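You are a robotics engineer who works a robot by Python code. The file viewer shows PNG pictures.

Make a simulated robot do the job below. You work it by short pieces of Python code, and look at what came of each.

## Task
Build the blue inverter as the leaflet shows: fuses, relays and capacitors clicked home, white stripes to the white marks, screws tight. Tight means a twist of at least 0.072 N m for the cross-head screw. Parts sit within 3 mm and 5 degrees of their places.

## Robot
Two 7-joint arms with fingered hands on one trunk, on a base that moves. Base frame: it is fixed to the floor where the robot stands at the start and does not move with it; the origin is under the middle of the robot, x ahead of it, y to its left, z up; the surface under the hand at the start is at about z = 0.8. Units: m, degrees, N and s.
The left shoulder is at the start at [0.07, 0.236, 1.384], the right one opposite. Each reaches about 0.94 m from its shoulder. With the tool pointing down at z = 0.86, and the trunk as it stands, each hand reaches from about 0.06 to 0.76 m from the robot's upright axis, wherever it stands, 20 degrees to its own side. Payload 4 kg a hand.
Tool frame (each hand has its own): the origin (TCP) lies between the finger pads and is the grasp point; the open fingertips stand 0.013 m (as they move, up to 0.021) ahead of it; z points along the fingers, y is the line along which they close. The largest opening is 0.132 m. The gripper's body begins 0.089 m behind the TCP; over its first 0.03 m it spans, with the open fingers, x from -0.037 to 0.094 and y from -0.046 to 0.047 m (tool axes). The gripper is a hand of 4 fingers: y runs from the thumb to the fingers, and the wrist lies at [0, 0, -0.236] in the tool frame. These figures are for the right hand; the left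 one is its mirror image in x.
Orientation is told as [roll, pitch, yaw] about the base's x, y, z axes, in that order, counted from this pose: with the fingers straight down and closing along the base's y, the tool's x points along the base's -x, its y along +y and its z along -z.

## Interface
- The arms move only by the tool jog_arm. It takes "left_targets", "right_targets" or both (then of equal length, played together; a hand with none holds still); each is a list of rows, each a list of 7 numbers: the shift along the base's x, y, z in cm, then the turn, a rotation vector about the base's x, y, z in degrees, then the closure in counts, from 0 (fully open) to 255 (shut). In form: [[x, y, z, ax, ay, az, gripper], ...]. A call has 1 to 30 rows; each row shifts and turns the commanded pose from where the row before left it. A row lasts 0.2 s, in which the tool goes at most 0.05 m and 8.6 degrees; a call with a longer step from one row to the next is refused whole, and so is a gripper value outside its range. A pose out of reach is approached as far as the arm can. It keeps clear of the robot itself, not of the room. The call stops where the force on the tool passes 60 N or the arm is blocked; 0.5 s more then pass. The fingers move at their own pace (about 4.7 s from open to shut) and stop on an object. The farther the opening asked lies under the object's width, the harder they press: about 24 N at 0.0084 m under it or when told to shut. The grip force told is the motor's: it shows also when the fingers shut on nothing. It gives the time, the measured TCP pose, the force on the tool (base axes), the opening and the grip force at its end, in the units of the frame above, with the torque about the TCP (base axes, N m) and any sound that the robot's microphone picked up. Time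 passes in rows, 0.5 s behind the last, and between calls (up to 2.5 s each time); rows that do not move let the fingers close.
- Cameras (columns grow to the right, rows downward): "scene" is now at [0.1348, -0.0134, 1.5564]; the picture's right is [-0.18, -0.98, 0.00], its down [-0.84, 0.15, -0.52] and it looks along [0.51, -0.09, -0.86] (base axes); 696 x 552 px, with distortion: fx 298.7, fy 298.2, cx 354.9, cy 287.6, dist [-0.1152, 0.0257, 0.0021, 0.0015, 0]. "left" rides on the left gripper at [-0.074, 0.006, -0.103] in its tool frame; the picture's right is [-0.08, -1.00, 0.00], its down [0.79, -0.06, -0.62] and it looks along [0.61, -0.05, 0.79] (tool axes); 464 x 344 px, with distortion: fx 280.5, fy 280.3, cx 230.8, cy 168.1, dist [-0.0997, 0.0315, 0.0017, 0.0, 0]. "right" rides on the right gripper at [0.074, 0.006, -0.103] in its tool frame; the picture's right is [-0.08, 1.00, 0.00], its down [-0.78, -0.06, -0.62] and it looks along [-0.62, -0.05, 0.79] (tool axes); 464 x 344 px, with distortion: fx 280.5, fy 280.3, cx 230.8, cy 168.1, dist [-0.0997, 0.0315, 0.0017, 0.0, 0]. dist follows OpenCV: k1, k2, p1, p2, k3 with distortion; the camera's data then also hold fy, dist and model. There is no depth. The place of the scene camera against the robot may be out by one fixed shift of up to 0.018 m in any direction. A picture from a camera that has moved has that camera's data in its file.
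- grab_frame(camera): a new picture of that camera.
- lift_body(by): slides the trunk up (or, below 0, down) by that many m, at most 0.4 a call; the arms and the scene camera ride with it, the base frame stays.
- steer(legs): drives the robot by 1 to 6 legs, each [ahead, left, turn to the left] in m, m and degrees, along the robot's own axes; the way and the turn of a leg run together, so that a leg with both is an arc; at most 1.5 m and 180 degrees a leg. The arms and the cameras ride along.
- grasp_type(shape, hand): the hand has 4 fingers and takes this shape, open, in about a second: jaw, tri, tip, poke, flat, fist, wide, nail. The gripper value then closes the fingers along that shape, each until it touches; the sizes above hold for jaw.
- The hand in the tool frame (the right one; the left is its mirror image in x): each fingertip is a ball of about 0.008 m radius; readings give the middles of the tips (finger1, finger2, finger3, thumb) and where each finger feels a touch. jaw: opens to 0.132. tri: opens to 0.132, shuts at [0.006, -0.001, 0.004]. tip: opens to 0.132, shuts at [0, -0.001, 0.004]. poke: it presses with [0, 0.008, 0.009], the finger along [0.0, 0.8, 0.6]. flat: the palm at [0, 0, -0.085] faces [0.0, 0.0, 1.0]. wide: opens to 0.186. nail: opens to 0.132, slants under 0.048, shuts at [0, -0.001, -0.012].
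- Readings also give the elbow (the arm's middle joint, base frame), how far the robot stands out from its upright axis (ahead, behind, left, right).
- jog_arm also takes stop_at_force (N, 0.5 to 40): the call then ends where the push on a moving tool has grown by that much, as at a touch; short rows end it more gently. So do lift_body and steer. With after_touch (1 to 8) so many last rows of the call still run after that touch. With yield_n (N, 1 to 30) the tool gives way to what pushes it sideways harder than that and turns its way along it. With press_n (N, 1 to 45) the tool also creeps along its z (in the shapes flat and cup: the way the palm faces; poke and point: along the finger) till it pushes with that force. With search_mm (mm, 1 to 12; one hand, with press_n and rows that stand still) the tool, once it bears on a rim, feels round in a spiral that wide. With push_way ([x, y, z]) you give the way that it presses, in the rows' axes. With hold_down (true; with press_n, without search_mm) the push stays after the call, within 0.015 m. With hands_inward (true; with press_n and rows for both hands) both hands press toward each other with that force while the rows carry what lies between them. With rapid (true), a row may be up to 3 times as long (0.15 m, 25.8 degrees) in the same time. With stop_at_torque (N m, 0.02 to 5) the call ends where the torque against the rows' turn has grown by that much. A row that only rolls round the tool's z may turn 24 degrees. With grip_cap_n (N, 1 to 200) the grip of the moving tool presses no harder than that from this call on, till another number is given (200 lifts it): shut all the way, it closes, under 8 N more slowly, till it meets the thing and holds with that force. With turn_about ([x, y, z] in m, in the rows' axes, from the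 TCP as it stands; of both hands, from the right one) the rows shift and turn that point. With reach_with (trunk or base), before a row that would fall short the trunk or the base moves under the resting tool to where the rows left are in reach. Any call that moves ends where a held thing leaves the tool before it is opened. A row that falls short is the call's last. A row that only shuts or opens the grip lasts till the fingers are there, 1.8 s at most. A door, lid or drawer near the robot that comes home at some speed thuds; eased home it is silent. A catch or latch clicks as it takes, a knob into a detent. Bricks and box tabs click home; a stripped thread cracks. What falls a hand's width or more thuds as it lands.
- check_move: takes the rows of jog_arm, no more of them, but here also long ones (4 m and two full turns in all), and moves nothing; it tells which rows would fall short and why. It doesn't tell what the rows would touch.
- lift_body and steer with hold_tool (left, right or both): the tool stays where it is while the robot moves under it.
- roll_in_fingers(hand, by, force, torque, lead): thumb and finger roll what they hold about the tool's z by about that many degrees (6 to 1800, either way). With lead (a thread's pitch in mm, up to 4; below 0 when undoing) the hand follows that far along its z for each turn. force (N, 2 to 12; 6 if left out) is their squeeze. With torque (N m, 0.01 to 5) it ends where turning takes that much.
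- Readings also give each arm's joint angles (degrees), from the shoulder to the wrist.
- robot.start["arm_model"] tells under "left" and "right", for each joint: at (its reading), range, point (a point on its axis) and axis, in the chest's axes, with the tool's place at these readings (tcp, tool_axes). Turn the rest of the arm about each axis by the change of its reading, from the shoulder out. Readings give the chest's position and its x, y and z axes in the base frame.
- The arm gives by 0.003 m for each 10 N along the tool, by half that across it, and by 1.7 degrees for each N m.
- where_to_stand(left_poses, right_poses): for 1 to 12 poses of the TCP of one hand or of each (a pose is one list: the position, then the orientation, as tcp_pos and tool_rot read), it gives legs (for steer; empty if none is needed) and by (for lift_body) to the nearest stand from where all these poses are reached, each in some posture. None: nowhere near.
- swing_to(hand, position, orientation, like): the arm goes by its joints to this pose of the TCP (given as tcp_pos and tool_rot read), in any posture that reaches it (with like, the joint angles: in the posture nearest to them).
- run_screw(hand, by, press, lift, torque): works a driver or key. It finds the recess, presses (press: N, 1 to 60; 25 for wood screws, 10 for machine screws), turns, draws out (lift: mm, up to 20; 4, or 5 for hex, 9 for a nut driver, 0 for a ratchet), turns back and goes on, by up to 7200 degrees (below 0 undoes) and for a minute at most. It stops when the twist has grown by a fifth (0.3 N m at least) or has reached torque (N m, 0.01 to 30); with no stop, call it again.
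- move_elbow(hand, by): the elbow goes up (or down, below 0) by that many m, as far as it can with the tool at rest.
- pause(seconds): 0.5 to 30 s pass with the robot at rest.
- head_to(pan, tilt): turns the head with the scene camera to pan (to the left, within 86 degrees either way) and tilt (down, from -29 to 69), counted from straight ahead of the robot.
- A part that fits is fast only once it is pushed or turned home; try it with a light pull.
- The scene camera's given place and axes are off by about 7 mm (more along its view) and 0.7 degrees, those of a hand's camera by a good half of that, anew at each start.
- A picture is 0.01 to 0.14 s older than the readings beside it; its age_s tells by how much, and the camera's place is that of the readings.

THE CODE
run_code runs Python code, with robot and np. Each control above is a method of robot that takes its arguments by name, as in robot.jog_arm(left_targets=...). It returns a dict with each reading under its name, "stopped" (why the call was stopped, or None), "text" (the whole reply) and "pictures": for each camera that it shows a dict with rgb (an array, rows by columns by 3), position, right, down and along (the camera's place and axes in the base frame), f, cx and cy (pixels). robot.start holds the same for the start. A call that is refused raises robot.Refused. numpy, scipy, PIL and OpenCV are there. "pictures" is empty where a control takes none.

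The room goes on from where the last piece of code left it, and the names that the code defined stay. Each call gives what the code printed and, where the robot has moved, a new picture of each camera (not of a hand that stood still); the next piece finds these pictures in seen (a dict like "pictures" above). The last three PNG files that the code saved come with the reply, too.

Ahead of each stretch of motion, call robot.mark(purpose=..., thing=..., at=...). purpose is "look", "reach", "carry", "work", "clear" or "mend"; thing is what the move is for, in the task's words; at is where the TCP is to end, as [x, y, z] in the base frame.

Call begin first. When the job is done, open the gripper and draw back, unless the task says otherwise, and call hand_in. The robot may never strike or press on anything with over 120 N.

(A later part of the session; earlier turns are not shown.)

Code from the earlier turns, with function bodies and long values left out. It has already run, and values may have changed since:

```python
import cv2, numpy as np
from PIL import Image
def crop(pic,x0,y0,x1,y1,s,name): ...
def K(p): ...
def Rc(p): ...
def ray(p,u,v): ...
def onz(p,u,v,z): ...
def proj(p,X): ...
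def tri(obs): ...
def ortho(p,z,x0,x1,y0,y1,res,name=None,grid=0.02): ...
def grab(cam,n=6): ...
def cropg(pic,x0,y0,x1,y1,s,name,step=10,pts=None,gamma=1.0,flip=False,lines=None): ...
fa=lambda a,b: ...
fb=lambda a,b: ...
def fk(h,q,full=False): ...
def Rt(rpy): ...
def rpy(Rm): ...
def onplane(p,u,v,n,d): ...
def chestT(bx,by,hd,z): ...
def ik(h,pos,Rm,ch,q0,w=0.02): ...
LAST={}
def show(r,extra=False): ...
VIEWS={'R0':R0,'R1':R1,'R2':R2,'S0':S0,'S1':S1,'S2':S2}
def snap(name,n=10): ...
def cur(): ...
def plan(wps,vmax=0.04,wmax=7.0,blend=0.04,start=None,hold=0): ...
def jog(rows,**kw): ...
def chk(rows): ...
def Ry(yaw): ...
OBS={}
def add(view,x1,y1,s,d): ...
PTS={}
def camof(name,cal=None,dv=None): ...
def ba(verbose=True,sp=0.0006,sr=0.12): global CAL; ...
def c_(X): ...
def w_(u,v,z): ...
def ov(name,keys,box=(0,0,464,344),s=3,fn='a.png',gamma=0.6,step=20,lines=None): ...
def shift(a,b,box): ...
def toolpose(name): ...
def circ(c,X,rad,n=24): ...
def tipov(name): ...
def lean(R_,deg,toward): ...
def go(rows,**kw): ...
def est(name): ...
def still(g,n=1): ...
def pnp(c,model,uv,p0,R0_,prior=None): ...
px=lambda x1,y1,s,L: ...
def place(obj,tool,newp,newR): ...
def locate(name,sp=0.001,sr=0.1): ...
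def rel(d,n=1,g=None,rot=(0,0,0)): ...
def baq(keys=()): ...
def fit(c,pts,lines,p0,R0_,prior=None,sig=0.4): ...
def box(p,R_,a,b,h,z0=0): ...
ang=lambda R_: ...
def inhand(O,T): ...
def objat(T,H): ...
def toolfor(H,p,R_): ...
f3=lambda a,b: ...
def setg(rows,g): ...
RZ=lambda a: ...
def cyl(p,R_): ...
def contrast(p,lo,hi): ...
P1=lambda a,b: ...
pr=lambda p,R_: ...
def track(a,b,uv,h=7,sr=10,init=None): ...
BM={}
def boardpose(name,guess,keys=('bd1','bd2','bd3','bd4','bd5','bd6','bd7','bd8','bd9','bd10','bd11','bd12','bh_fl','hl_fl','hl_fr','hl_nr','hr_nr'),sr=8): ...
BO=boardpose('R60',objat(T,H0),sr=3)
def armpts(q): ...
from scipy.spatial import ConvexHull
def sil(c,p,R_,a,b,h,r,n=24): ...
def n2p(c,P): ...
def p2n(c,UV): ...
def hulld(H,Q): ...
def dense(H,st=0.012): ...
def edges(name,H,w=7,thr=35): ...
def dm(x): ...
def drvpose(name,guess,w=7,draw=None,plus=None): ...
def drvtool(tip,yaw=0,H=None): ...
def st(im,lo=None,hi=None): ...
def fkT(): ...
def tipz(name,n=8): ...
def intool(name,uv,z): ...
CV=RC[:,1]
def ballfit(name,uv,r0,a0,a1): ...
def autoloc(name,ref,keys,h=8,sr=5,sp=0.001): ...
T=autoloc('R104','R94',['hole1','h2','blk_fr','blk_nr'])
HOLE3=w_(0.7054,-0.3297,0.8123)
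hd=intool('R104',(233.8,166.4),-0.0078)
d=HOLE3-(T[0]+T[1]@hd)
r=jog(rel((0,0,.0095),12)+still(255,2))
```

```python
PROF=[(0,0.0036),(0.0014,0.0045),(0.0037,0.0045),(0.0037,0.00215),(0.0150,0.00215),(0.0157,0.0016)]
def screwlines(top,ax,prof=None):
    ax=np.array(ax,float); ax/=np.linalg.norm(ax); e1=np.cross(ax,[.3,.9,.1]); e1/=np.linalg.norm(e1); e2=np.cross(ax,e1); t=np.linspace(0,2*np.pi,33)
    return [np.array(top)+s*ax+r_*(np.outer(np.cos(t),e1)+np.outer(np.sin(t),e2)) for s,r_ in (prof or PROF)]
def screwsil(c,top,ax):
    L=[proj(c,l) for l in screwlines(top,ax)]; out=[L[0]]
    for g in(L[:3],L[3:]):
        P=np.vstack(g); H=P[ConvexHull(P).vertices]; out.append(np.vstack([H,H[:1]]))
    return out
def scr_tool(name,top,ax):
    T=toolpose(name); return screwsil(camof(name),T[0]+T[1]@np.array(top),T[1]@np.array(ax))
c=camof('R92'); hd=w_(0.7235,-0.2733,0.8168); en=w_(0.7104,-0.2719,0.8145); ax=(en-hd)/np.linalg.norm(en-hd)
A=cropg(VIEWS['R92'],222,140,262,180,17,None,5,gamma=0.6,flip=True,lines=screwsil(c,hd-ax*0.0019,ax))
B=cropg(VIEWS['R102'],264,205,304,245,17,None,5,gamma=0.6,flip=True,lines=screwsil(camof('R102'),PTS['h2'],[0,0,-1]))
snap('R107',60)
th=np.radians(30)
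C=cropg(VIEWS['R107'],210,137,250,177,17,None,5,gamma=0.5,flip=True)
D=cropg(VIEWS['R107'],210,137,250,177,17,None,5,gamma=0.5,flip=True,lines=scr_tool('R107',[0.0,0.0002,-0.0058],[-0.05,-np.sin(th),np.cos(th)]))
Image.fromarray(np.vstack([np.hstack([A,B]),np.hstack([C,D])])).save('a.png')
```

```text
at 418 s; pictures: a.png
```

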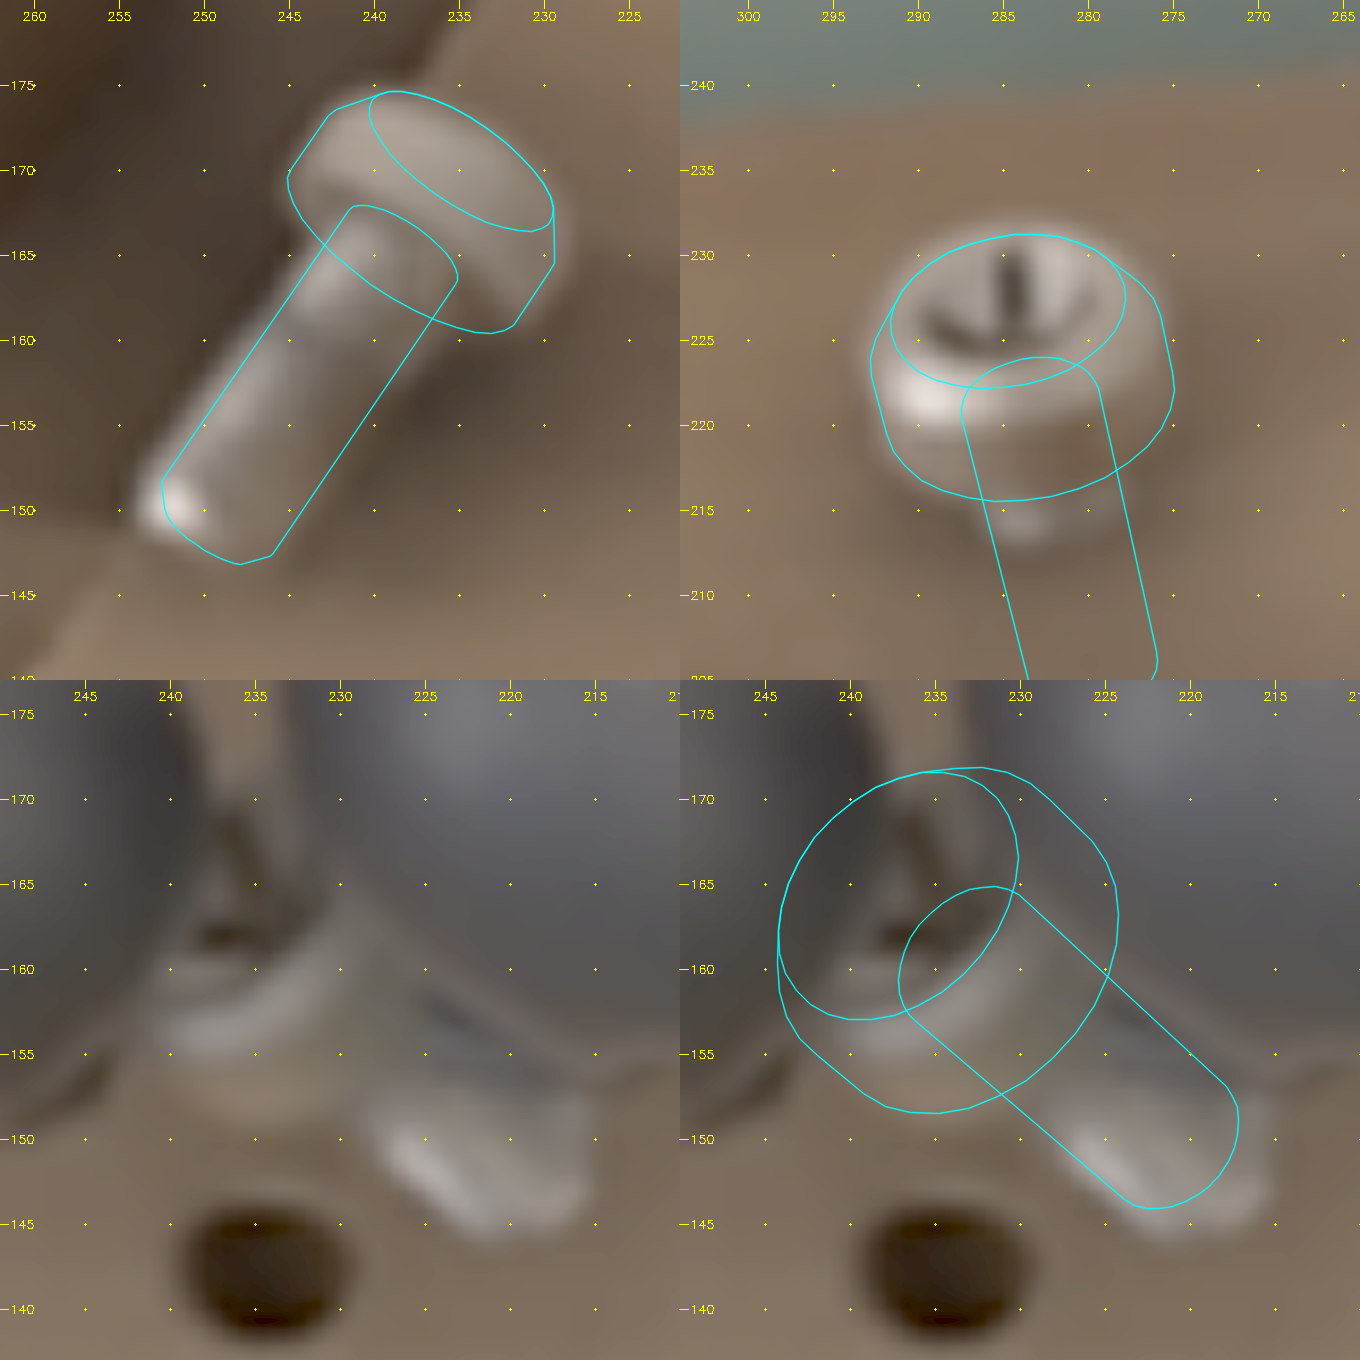

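```python
PROF=[(0,0.0037),(0.0014,0.0047),(0.0037,0.0047),(0.0037,0.0024),(0.0151,0.0024),(0.0157,0.0019)]
T=autoloc('R107','R94',['hole1','h2','blk_fr','blk_nr','blk_nl']); PTS['hole3']=onz(camof('R107'),234.2,142.2,0.8123); print(c_(PTS['hole3']))
th=np.radians(32); STOP=np.array([0.0,0.0002,-0.0058]); SAX=np.array([0.01,-np.sin(th),np.cos(th)]); FOOT=STOP+0.0157*SAX
R1=lean(Ry(15.5),19,-CV); axw=R1@SAX; print(axw,c_(T[0]+T[1]@FOOT))
p1=PTS['hole3']-axw*0.0035-R1@FOOT
robot.mark(purpose='mend',thing='screw',at=[float(x) for x in p1])
r=go(plan([((T[0]+p1)/2+[0,0,0.002],lean(Ry(15.5),10,-CV),None),(p1,R1,None)],start=T,vmax=0.005,wmax=3))
print(LAST['right_fingertips']); snap('R108',24)
cropg(VIEWS['R108'],195,125,265,185,16,'a.png',5,gamma=0.5,flip=True,lines=scr_tool('R108',STOP,SAX),pts=proj(camof('R108'),[PTS['hole3']]));
```

```text
skip blk_nl 0.66
R107 located [-0.5  0.4  0.5] [-0.02 -0.01  0.06] rms 0.28 vs tcp reading [ 0.1  0.9 -0. ]
[ 0.7056 -0.3298  0.8123]
[ 0.0505 -0.2194 -0.9744] [ 0.7052 -0.3371  0.8171]
t 420.2 stop None | tcp [0.766, -0.123, 0.8242] [18.9, 0.1, 15.6] F [0.8, 0.2, 0.2] T [0.05, -0.02, -0.03] open 0.0005 gf 5.1
   q [-6.6, 82.4, -22.5, 56.8, -61.3, 27.9, -0.5] elbow [0.5324, -0.2013, 1.2549] v -0.330 chest [0.0606, 0.1463, 1.3158]
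   >> right_touch: [-, [-0.0004, 0.0028, -0.0035], -, [-0.0001, -0.0057, -0.0046]]
   >> right joints allow a turn about the tool's z of: [190.0, -180.0]
   >> stops so far: 1
[[0.0228, 0.0778, 0.0049], [0.0006, 0.0084, -0.0096], [-0.0233, 0.0784, 0.0023], [0.0008, -0.0115, -0.0134]]
at 420 s; pictures: scene, right, a.png
```

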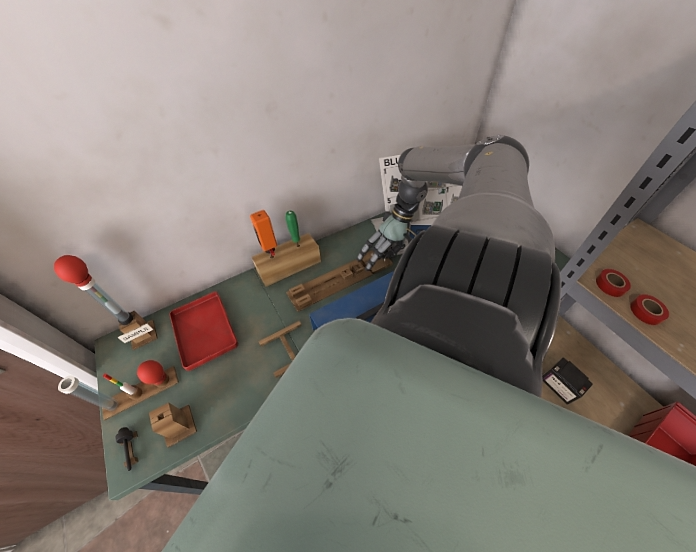

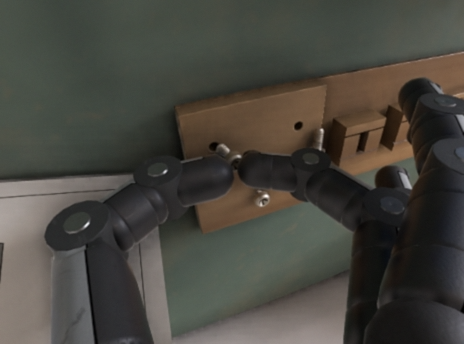

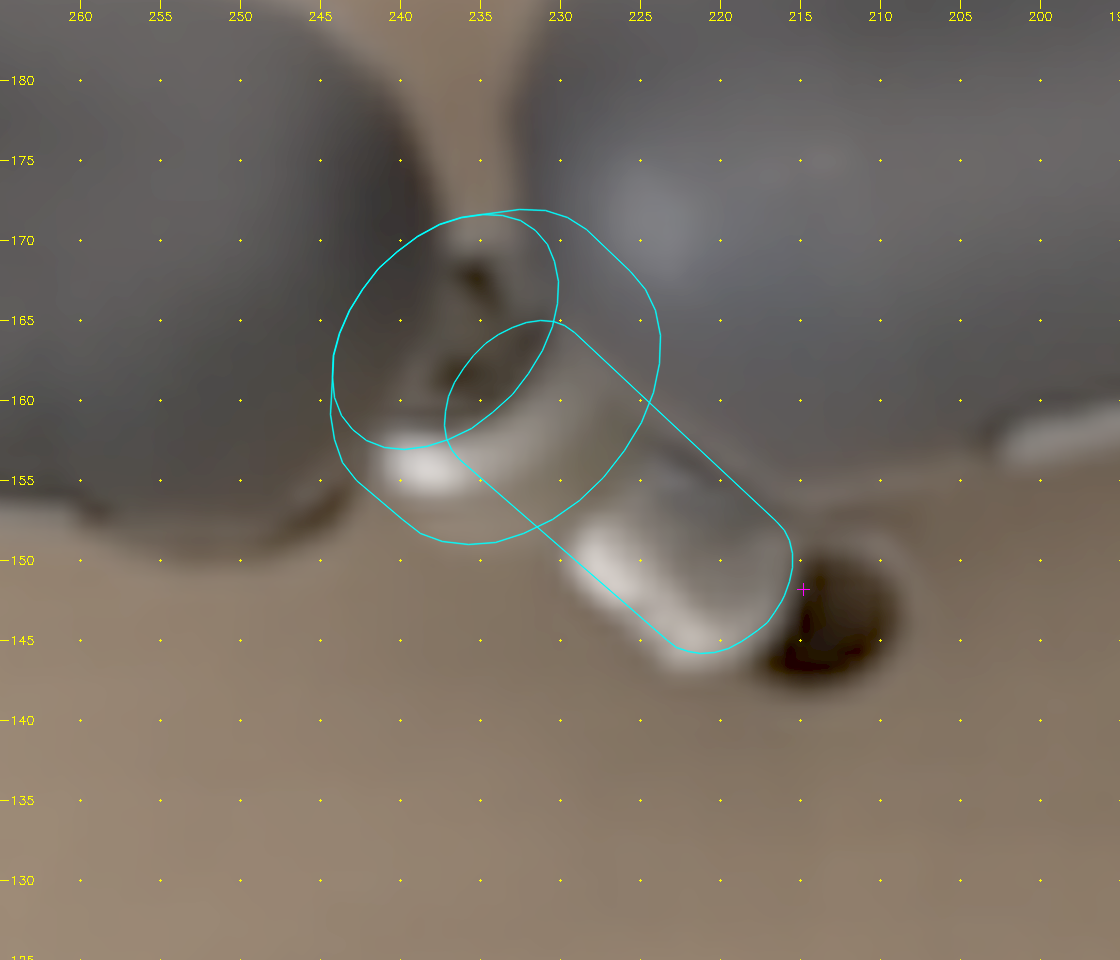

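```python
OBS[('R108','hole3')]=(213.6,146.3)
T=autoloc('R108','R94',['hole1','h2'],h=7); print(c_(T[0]))
FOOT=intool('R108',(219.8,147.2),0.0076); print(FOOT*1e3); f=T[0]+T[1]@FOOT; print(c_(f),c_(PTS['hole3']))
d=PTS['hole3']+w_(0,-0.0002,0.0012)-f; print(d*1e3)
r=jog(rel(d,3)+rel(axw*0.0045,5),stop_at_force=2.5); print(LAST['right_fingertips']); snap('R109',12)
cropg(VIEWS['R109'],195,125,265,185,16,'a.png',5,gamma=0.5,flip=True,lines=scr_tool('R109',STOP,SAX),pts=proj(camof('R109'),[PTS['hole3']]))
T=autoloc('R109','R108',['hole1','h2'],h=7); print(c_(T[0]+T[1]@FOOT))
```

```text
R108 located [0.9 0.7 0.1] [-0.   -0.04  0.04] rms 0.37 vs tcp reading [-0.4  0.4  1.5]
[ 0.705  -0.3227  0.8257]
[ 0.6383 -7.8114  7.6   ]
[ 0.7044 -0.3276  0.816 ] [ 0.7056 -0.3298  0.8123]
[ 1.7838 -1.9684 -2.4906]
t 422.2 stop stopped in row 7 (right hand): the force on the tool changed by as much as was asked; the commanded pose now lies on the row's line, as far along as the tool got | tcp [0.7678, -0.1283, 0.8222] [18.9, 0.0, 15.6] F [0.1, 0.1, 1.0] T [0.0, 0.0, 0.01] open 0.0002 gf 5.7
   q [-2.2, 81.2, -25.4, 54.0, -63.2, 27.3, -3.0] elbow [0.533, -0.1943, 1.2496] v -0.323 chest [0.0602, 0.1464, 1.3158]
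   >> right_touch: [-, [0.0008, 0.0024, -0.0037], -, [0.0011, -0.0056, -0.0051]]
   >> right joints allow a turn about the tool's z of: [190.0, -180.0]
   >> stops so far: 1
   >> stopped in row 7 (right hand): the force on the tool changed by as much as was asked; the commanded pose now lies on the row's line, as far along as the tool got
[[0.0228, 0.0778, 0.0049], [0.0, 0.0071, -0.0102], [-0.0233, 0.0784, 0.0023], [0.0008, -0.0115, -0.0134]]
R109 located [ 0.8 -0.3  0.6] [-0.01 -0.05  0.01] rms 0.34 vs tcp reading [0.5 2.3 0.3]
[ 0.7061 -0.3317  0.8128]
at 422 s; pictures: scene, right, a.png
```

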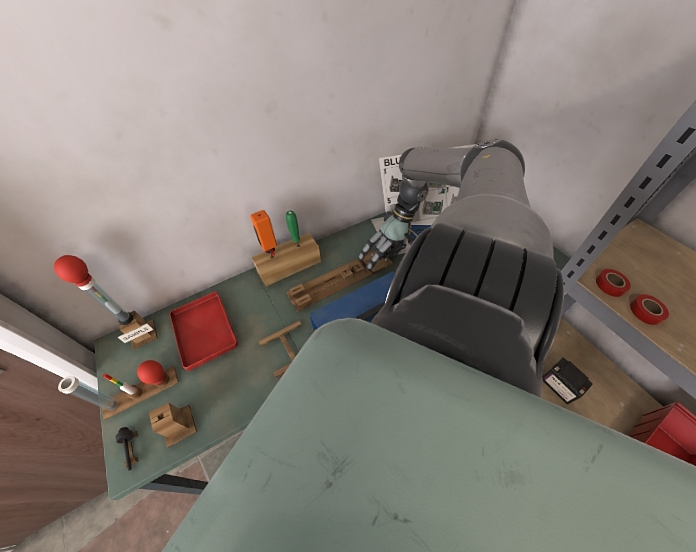

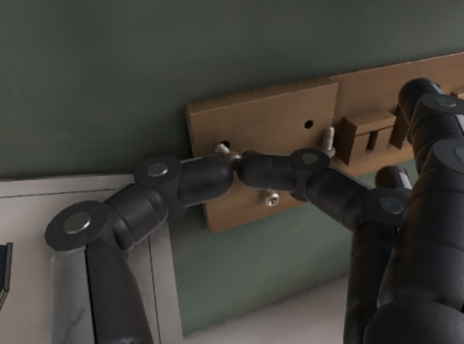

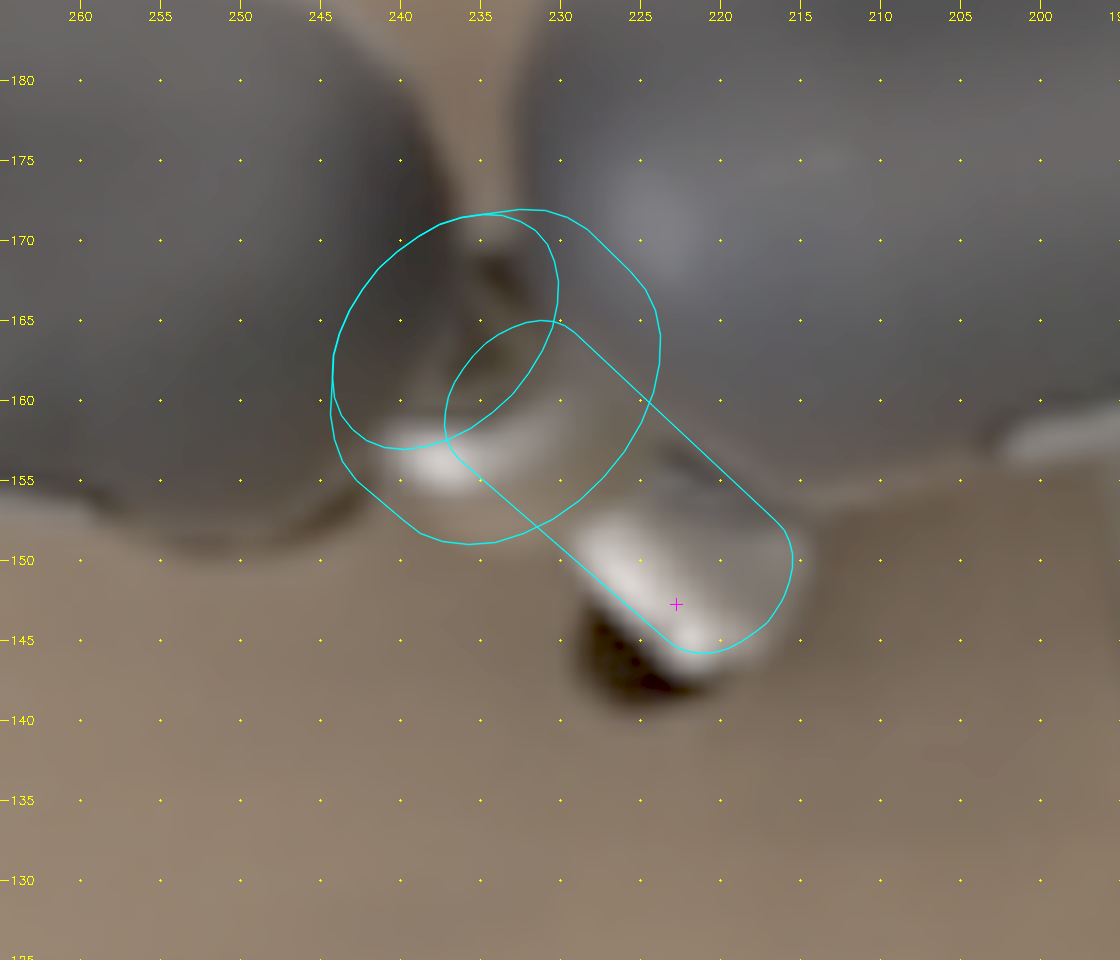

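```python
c=camof('R109'); d=onz(c,224.0,145.3,0.8123)-onz(c,219.3,147.3,0.8125); d[2]=0.0003; print(d*1e3)
r=jog(rel(d*0.85,3)); snap('R110',8)
r=jog(rel((0,0,-0.004),5),stop_at_force=2.5); print(LAST['right_fingertips']); snap('R111',12)
T=autoloc('R111','R108',['hole1','h2'],h=7); print(c_(T[0]+T[1]@FOOT))
Image.fromarray(np.vstack([cropg(VIEWS[n],195,132,265,175,14,None,5,gamma=0.5,flip=True) for n in('R110','R111')])).save('a.png')
```

```text
[-0.9588  2.285   0.3   ]
t 423.0 stop None | tcp [0.7665, -0.1237, 0.8214] [18.9, 0.0, 15.6] F [-0.2, 0.5, 0.4] T [-0.02, 0.02, -0.03] open 0.0001 gf 5.9
   q [-3.4, 81.4, -24.6, 55.1, -62.6, 27.2, -2.1] elbow [0.5292, -0.1975, 1.2522] v -0.325 chest [0.0605, 0.1463, 1.3158]
   >> right_touch: [-, [0.0005, 0.0024, -0.0034], -, [0.0005, -0.0049, -0.0046]]
   >> right joints allow a turn about the tool's z of: [190.0, -180.0]
   >> stops so far: 1
t 424.2 stop None | tcp [0.7675, -0.1243, 0.8187] [18.9, 0.0, 15.5] F [0.9, -0.5, -0.2] T [-0.01, -0.02, 0.04] open 0.0001 gf 6.2
   q [-1.8, 80.7, -25.6, 54.0, -63.1, 26.8, -2.9] elbow [0.5326, -0.1962, 1.2455] v -0.325 chest [0.0604, 0.1463, 1.3158]
   >> right_touch: [-, [0.0007, 0.0014, -0.0026], -, [0.0011, -0.0065, -0.005]]
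   >> right joints allow a turn about the tool's z of: [190.0, -180.0]
   >> stops so far: 1
[[0.0228, 0.0778, 0.0049], [0.0, 0.0071, -0.0102], [-0.0233, 0.0784, 0.0023], [-0.0003, -0.012, -0.0131]]
R111 located [ 0.5 -0.1  0.2] [-0.01 -0.04  0.03] rms 0.41 vs tcp reading [0.  0.8 0.1]
[ 0.706 -0.329  0.809]
at 424 s; pictures: scene, right, a.png
```

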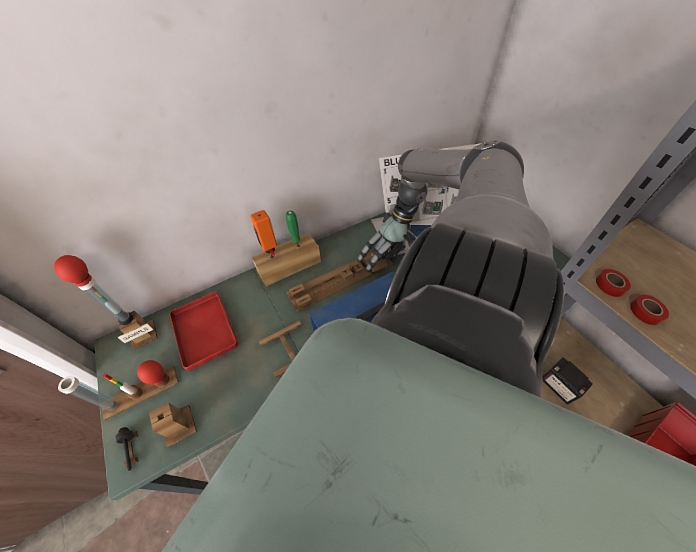

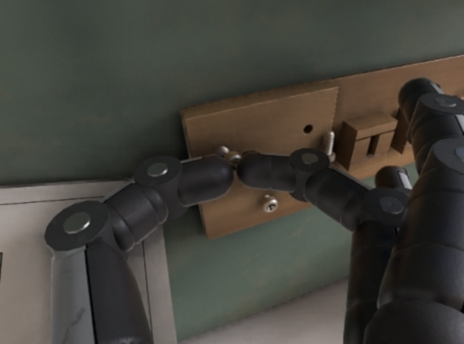

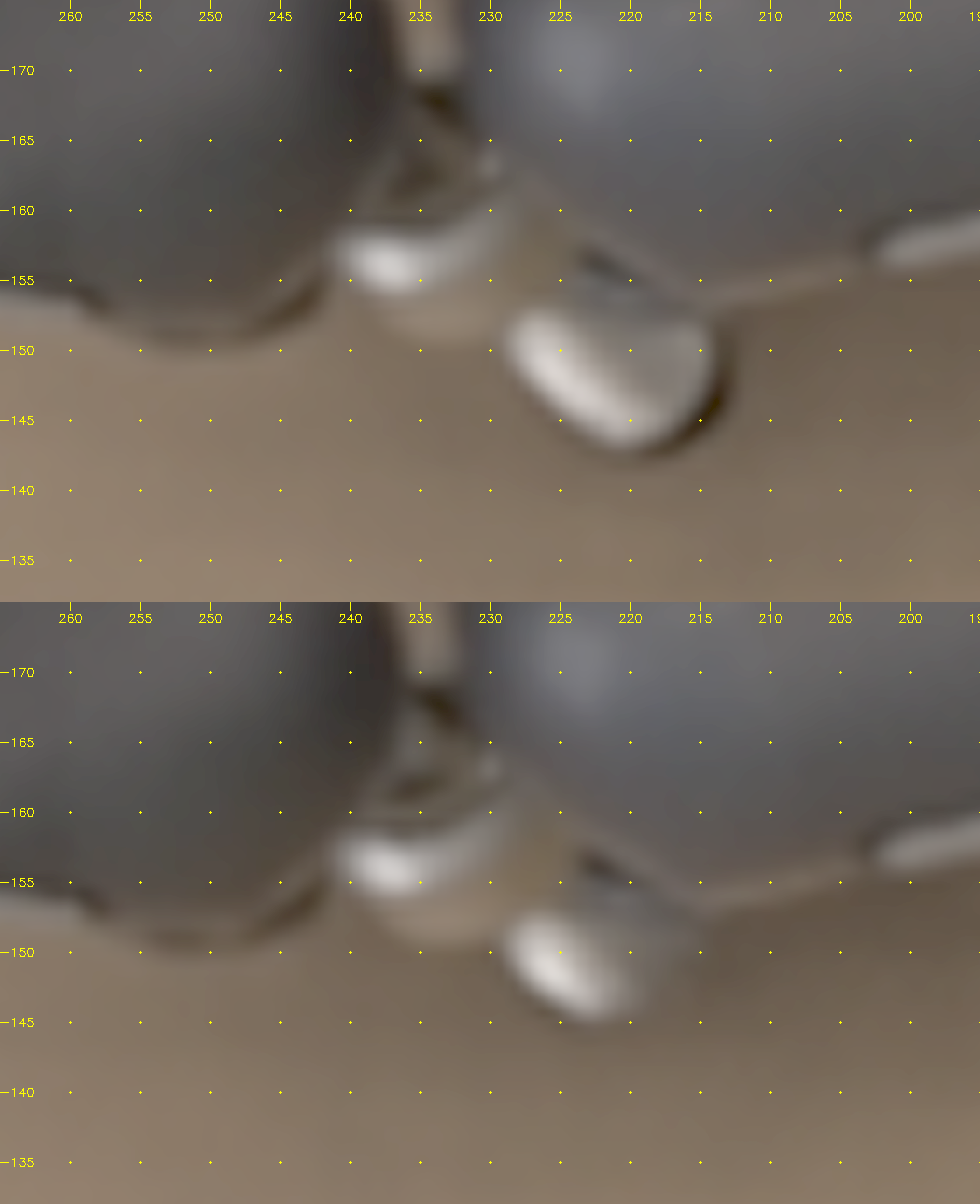

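```python
BH={'fl':BO[0]+BO[1]@[0.068,0.0406,0],'fr':BO[0]+BO[1]@[0.068,-0.0406,0],'nl':BO[0]+BO[1]@[-0.068,0.0406,0]}
print({k:c_(v) for k,v in BH.items()})
def Rroll(yaw,roll,side=0):
    R_=Ry(yaw); return lean(lean(R_,roll,-R_[:,1]),side,R_[:,0])
q=np.array(LAST['right_joint angles']); ch=(np.array(LAST['chest position']),np.array(LAST['chest axes']).T)
for k,R_ in(('fl',Rroll(105.5,27)),('fr',Rroll(90.5,30,-4)),('nl',Rroll(-120,24))):
    p=BH[k]-R_@FOOT
    for q0 in(q,[20,115,-100,80,-20,40,-80 if k!='nl' else 140]):
        qq,e,P=ik('right',p,R_,ch,np.array(q0,float)); print(k,np.round(qq),round(e*1e3,1),'elbow',c_(P[3]),'ball',c_(P[4]),'wrist',c_(P[5]),P[5].round(3))
Rfl=Rroll(105.5,27); pfl=BH['fl']+[0,0,0.025]-Rfl@FOOT
rows=plan([(T[0]+[0,0,0.05],None,None),(w_(0.66,-0.38,0.925),Rroll(55,22),None),(pfl+w_(0.015,0.01,0.045),Rfl,None),(pfl,Rfl,None)],start=T,vmax=0.025,wmax=7); chk(rows)
```

```text
{'fl': array([ 0.5591, -0.4857,  0.8268]), 'fr': array([ 0.5592, -0.5669,  0.8269]), 'nl': array([ 0.4231, -0.4858,  0.8266])}
fl [  45.   73. -102.   23.  -81.   35. -113.] 0.2 elbow [ 0.507  -0.2859  1.2177] ball [ 0.7075 -0.4429  1.0967] wrist [ 0.6623 -0.4847  1.048 ] [ 0.768 -0.29   1.048]
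fl [  59.   77. -124.   36.  -71.   41. -102.] 0.0 elbow [ 0.5038 -0.2992  1.2476] ball [ 0.6989 -0.4344  1.0955] wrist [ 0.6628 -0.4851  1.0478] [ 0.768 -0.29   1.048]
fr [  28.   70. -139.   10.   -1.   83.  -34.] 5.8 elbow [ 0.4654 -0.3052  1.1817] ball [ 0.6272 -0.5133  1.0815] wrist [ 0.6666 -0.5715  1.0467] [ 0.795 -0.373  1.047]
fr [  28.   70. -139.   10.   -0.   83.  -33.] 5.8 elbow [ 0.4657 -0.3057  1.183 ] ball [ 0.6268 -0.514   1.0821] wrist [ 0.6667 -0.5715  1.0467] [ 0.795 -0.373  1.047]
nl [-47.  57.  77.   5. -81.  -9.  44.] 83.7 elbow [ 0.3245 -0.3727  1.1984] ball [ 0.3384 -0.6327  1.0903] wrist [ 0.3714 -0.6154  1.0213] [ 0.522 -0.494  1.021]
nl [  55.  125. -137.  108.    4.  -17.  137.] 0.0 elbow [ 0.2737 -0.3868  1.4009] ball [ 0.3363 -0.4204  1.1281] wrist [ 0.3582 -0.4207  1.0527] [ 0.458 -0.31   1.053]
19 rows: every row is in reach
right fingertips at the last pose, as now bent (base frame): [[0.602, -0.361, 0.893], [0.663, -0.321, 0.873], [0.59, -0.317, 0.894], [0.68, -0.316, 0.867]]
at 424 s; pictures: scene
```

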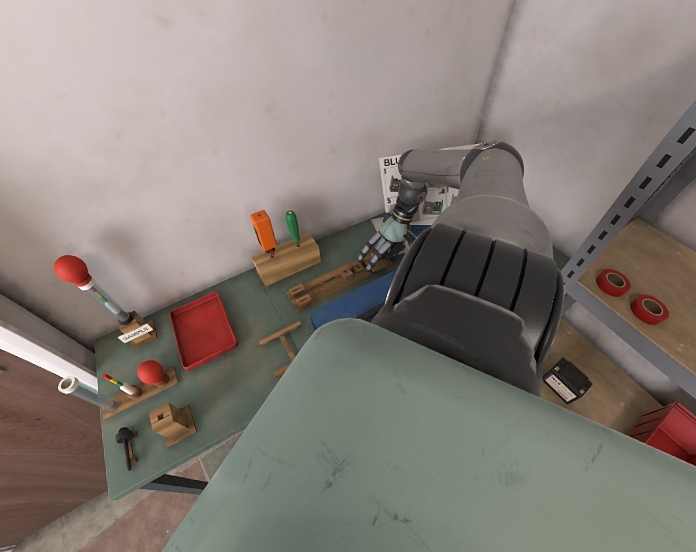

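```python
robot.mark(purpose='carry',thing='screw',at=[float(x) for x in pfl-[0,0,0.028]])
st0=(T[0]-axw*0.008,T[1])
rows=rel(-axw*0.008,3)+plan([(st0[0]+[0,0,0.05],None,None),(w_(0.65,-0.39,0.955),Rroll(55,22),None),(pfl+[0,0,0.11],Rfl,None)],start=st0,vmax=0.025,wmax=7)
r=go(rows); snap('R112',8)
if not r['stopped']:
    r=robot.lift_body(by=-0.105); show(r); print(LAST['right_fingertips'])
snap('R113',24); ov('R113',list(BH.values()),s=3,fn='a.png')
cropg(VIEWS['R113'],175,105,255,180,13,'b.png',5,gamma=0.5,flip=True,lines=scr_tool('R113',STOP,SAX),pts=proj(camof('R113'),[BH['fl']]));
```

```text
t 429.3 stop None | tcp [0.6649, -0.3204, 0.9712] [27.0, -0.1, 105.5] F [0.1, -0.9, -0.4] T [0.01, -0.01, -0.02] open 0.0004 gf 6.6
   q [-42.8, 122.4, -58.9, 73.9, -7.5, 59.1, -52.2] elbow [0.5798, -0.1048, 1.4257] v -0.248 chest [0.0605, 0.1464, 1.3159]
   >> right_touch: [-, [0.0011, 0.0023, -0.0039], -, [-0.0001, -0.0062, -0.0076]]
   >> right joints allow a turn about the tool's z of: [270.0, -160.0]
   >> stops so far: 1
t 431.1 stop None | tcp [0.6655, -0.3204, 0.8662] [26.9, -0.1, 105.5] F [-0.4, 0.1, 0.5] T [-0.01, 0.0, 0.03] open 0.0004 gf 6.0
   q [-42.5, 122.2, -58.6, 73.7, -8.6, 59.0, -52.9] elbow [0.5795, -0.1065, 1.3182] v -0.250 chest [0.0592, 0.1446, 1.2108]
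   >> right_touch: [-, [0.0008, 0.0016, -0.0048], -, [0.0005, -0.0062, -0.0072]]
   >> stops so far: 1
[[0.0228, 0.0778, 0.0049], [0.0, 0.0071, -0.0102], [-0.0233, 0.0784, 0.0023], [-0.0003, -0.012, -0.0131]]
at 431 s; pictures: scene, right, left, a.png, b.png
```

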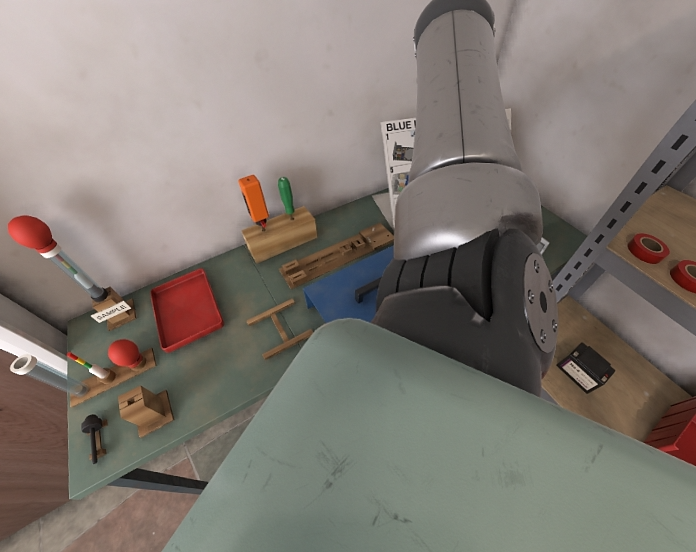

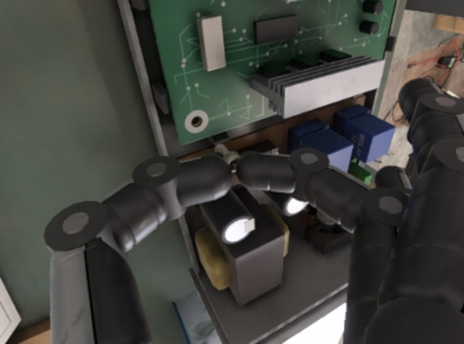

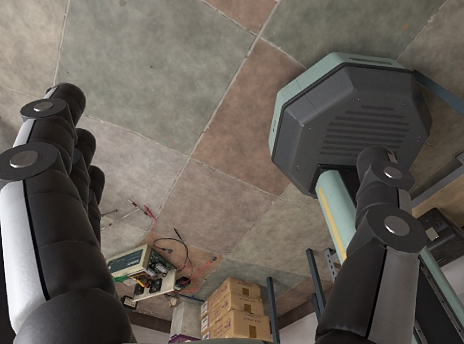

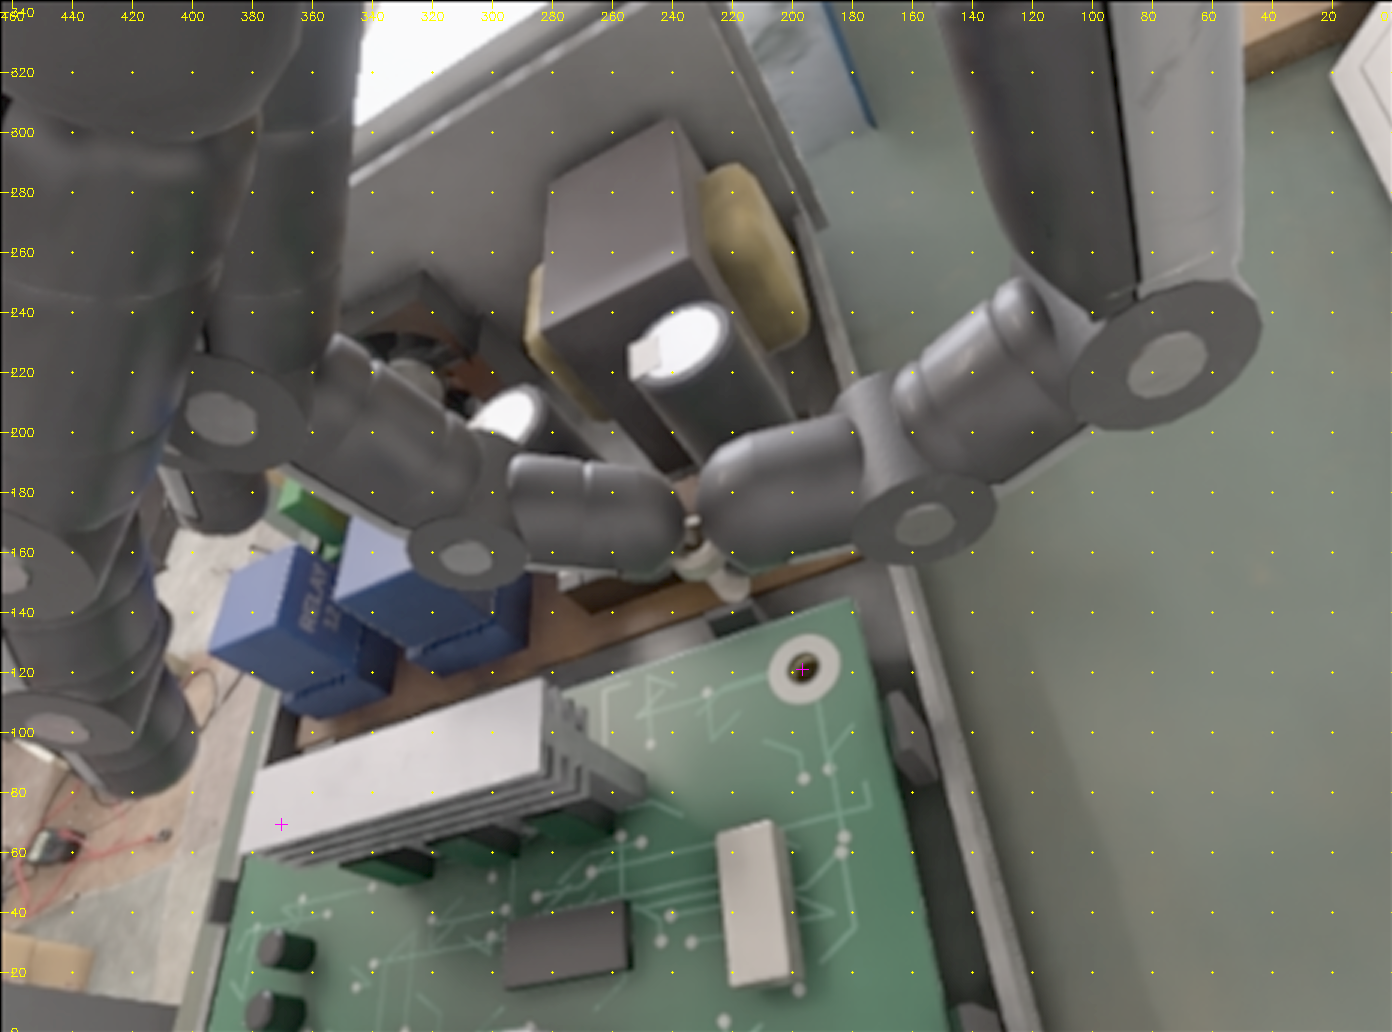

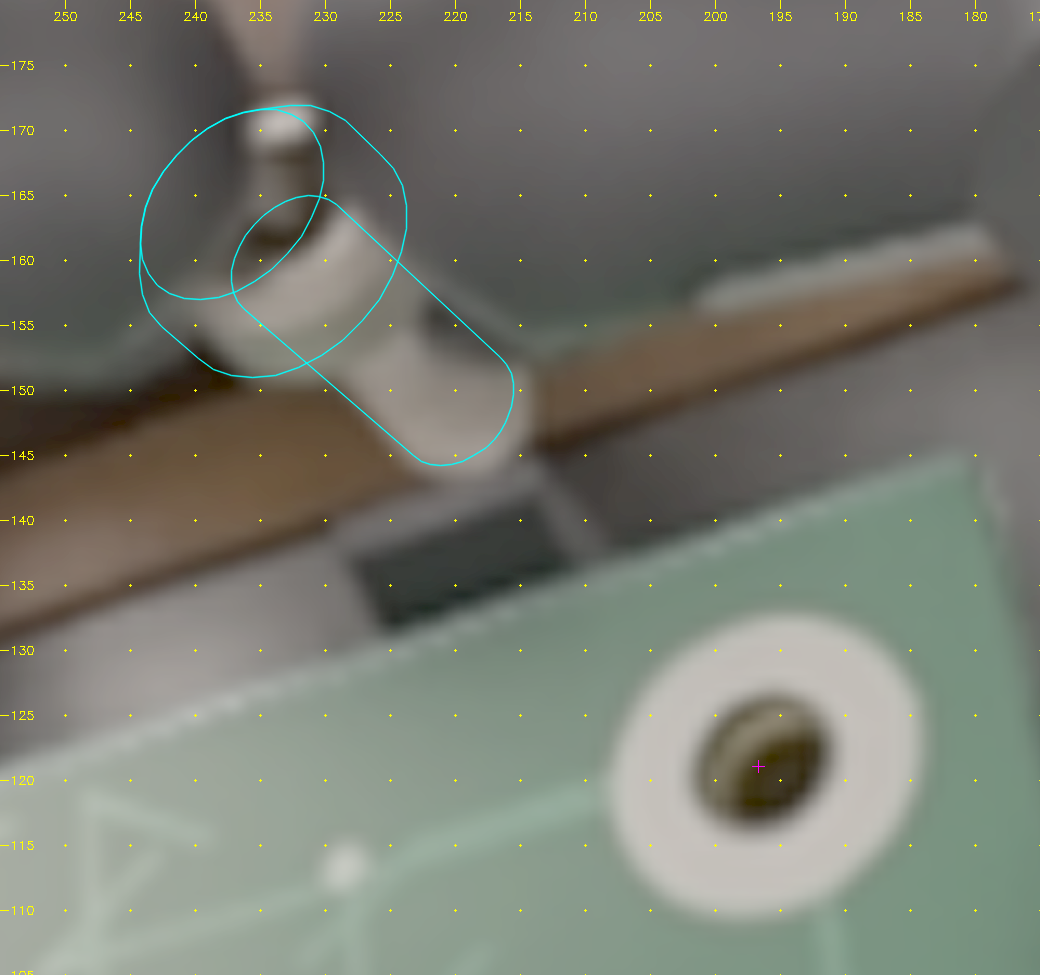

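```python
for k,m in BM.items(): PTS['B'+k]=BO[0]+BO[1]@m
for k,v in BH.items(): PTS['H'+k]=v
OBS[('R113','Hfl')]=(196.2,121.3); OBS[('R113','Bb_fl')]=(180.5,145.2); add('R113',464,344,3,{'Bhl_fl':(543,677),'Bhl_fr':(541,770)})
T=locate('R113'); c=camof('R113')
for i,(a,b) in enumerate([(707,693),(803,778),(828,769),(691,942),(661,941),(799,990)]):
    OBS[('R113','Bq%d'%i)]=(464-a/3,344-b/3); PTS['Bq%d'%i]=onz(c,464-a/3,344-b/3,0.8268)
KQ=['Hfl']+['Bq%d'%i for i in range(6)]
FOOT=intool('R113',(219.3,147.3),0.0076); f=T[0]+T[1]@FOOT; print(c_(f))
r=go(plan([(T[0]+BH['fl']+[0,0,0.004]-f,None,None)],start=T,vmax=0.008))
snap('R114',16); T=autoloc('R114','R113',KQ); print('foot',c_(T[0]+T[1]@FOOT),c_(BH['fl']))
cropg(VIEWS['R114'],185,120,255,180,15,'a.png',5,gamma=0.6,flip=True,pts=proj(camof('R114'),[BH['fl'],T[0]+T[1]@FOOT]));
```

```text
R113 located [-0.1 -0.4  0.4] [0.   0.01 0.  ] rms 0.21 vs tcp reading [-0.7  1.5  1.2]
[ 0.5591 -0.4856  0.8569]
t 432.6 stop None | tcp [0.6641, -0.3196, 0.8416] [26.9, -0.1, 105.4] F [-0.2, 0.2, -0.6] T [-0.05, -0.01, 0.0] open 0.0004 gf 6.0
   q [-46.4, 119.6, -54.5, 71.9, -8.9, 57.7, -52.4] elbow [0.5817, -0.1081, 1.3025] v -0.252 chest [0.0595, 0.1447, 1.2108]
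   >> right_touch: [-, [0.0013, 0.0015, -0.0039], -, [0.0003, -0.0063, -0.007]]
   >> right joints allow a turn about the tool's z of: [270.0, -150.0]
   >> stops so far: 1
R114 located [0.6 0.8 1.2] [0.05 0.   0.03] rms 0.26 vs tcp reading [1.3 0.9 0.9]
foot [ 0.5598 -0.4855  0.8321] [ 0.5591 -0.4857  0.8268]
at 433 s; pictures: scene, right, a.png
```

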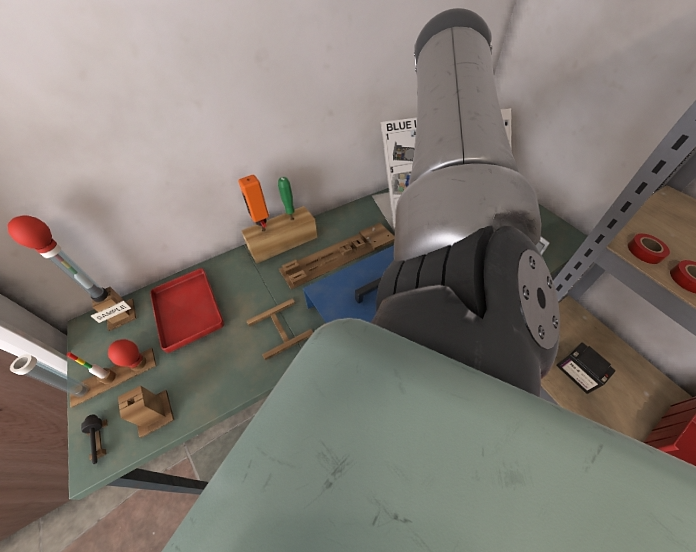

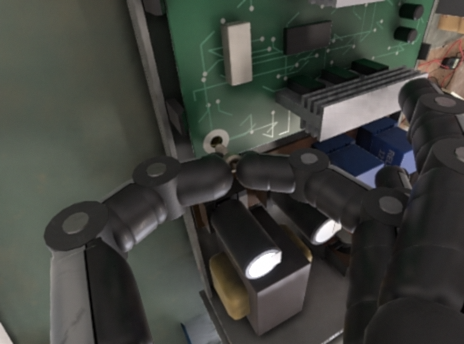

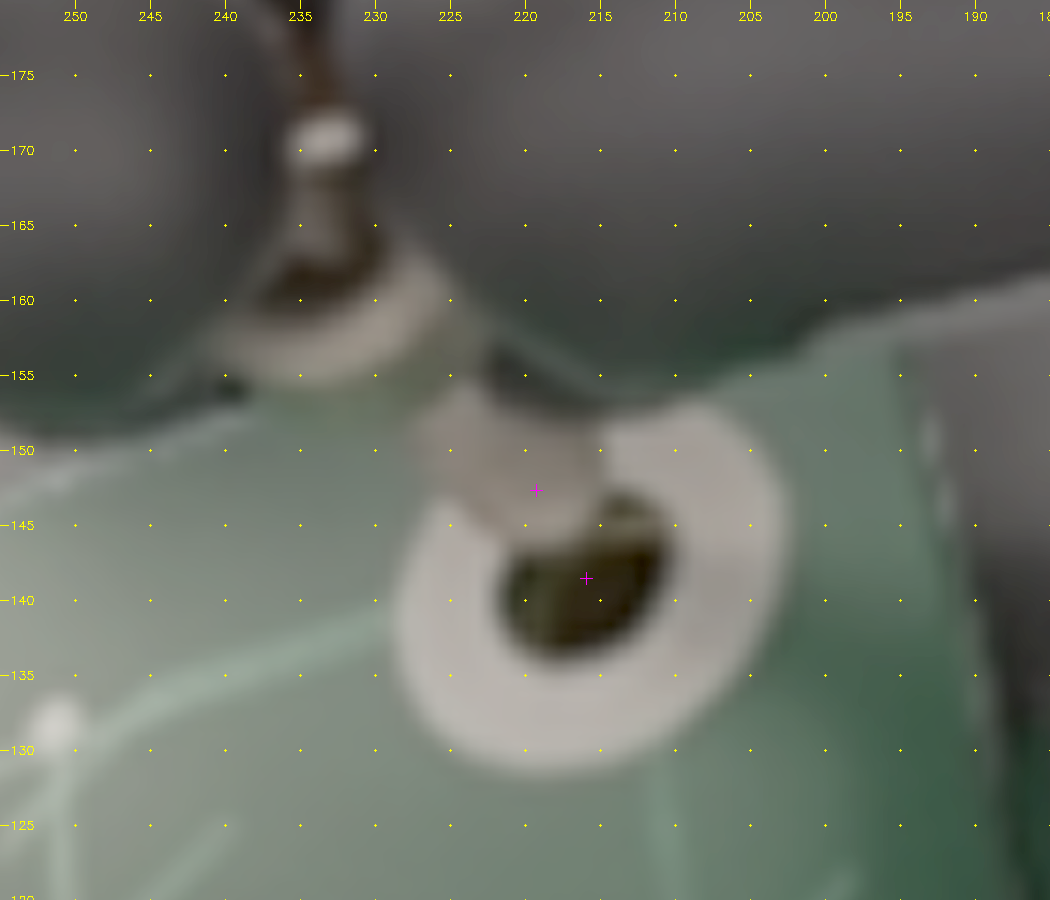

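```python
FOOT=intool('R114',(219.5,147.8),0.0076)
Rfl=Rroll(113,30); p1=BH['fl']+[0,0,0.0012]-Rfl@FOOT
print([c_(p1+Rfl@np.array(t)) for t in LAST['right_fingertips']],c_(p1+Rfl@[0,0.0305,-0.0155]))
r=go(plan([(p1,Rfl,None)],start=T,vmax=0.003,wmax=2.5))
snap('R115',16); T=autoloc('R115','R114',KQ); print('foot',c_(T[0]+T[1]@FOOT),c_(BH['fl']))
cropg(VIEWS['R115'],185,120,255,180,15,'a.png',5,gamma=0.6,flip=True,pts=proj(camof('R115'),[BH['fl'],T[0]+T[1]@FOOT]));
```

```text
[array([ 0.4897, -0.5175,  0.8732]), array([ 0.5549, -0.4859,  0.8509]), array([ 0.4845, -0.4717,  0.8758]), array([ 0.5727, -0.4833,  0.8439])] [ 0.5375 -0.4882  0.8672]
t 434.2 stop None | tcp [0.6659, -0.3204, 0.8365] [30.2, 0.2, 113.0] F [-0.4, -0.5, 0.1] T [-0.01, -0.03, 0.02] open 0.0004 gf 6.1
   q [-53.9, 122.0, -51.2, 72.3, -8.0, 56.5, -56.7] elbow [0.5909, -0.0919, 1.2903] v -0.239 chest [0.0594, 0.1448, 1.2108]
   >> right_touch: [-, [0.0011, 0.0027, -0.0034], -, [0.001, -0.006, -0.0064]]
   >> right joints allow a turn about the tool's z of: [280.0, -140.0]
   >> stops so far: 1
skip Hfl 0.59
skip Bq1 0.87
skip Bq2 0.86
skip Bq3 0.8
R115 located [0.4 1.1 0.9] [ 0.02  0.02 -0.02] rms 0.23 vs tcp reading [-0.5  0.4  1.9]
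foot [ 0.5588 -0.4861  0.8278] [ 0.5591 -0.4857  0.8268]
at 434 s; pictures: scene, right, a.png
```

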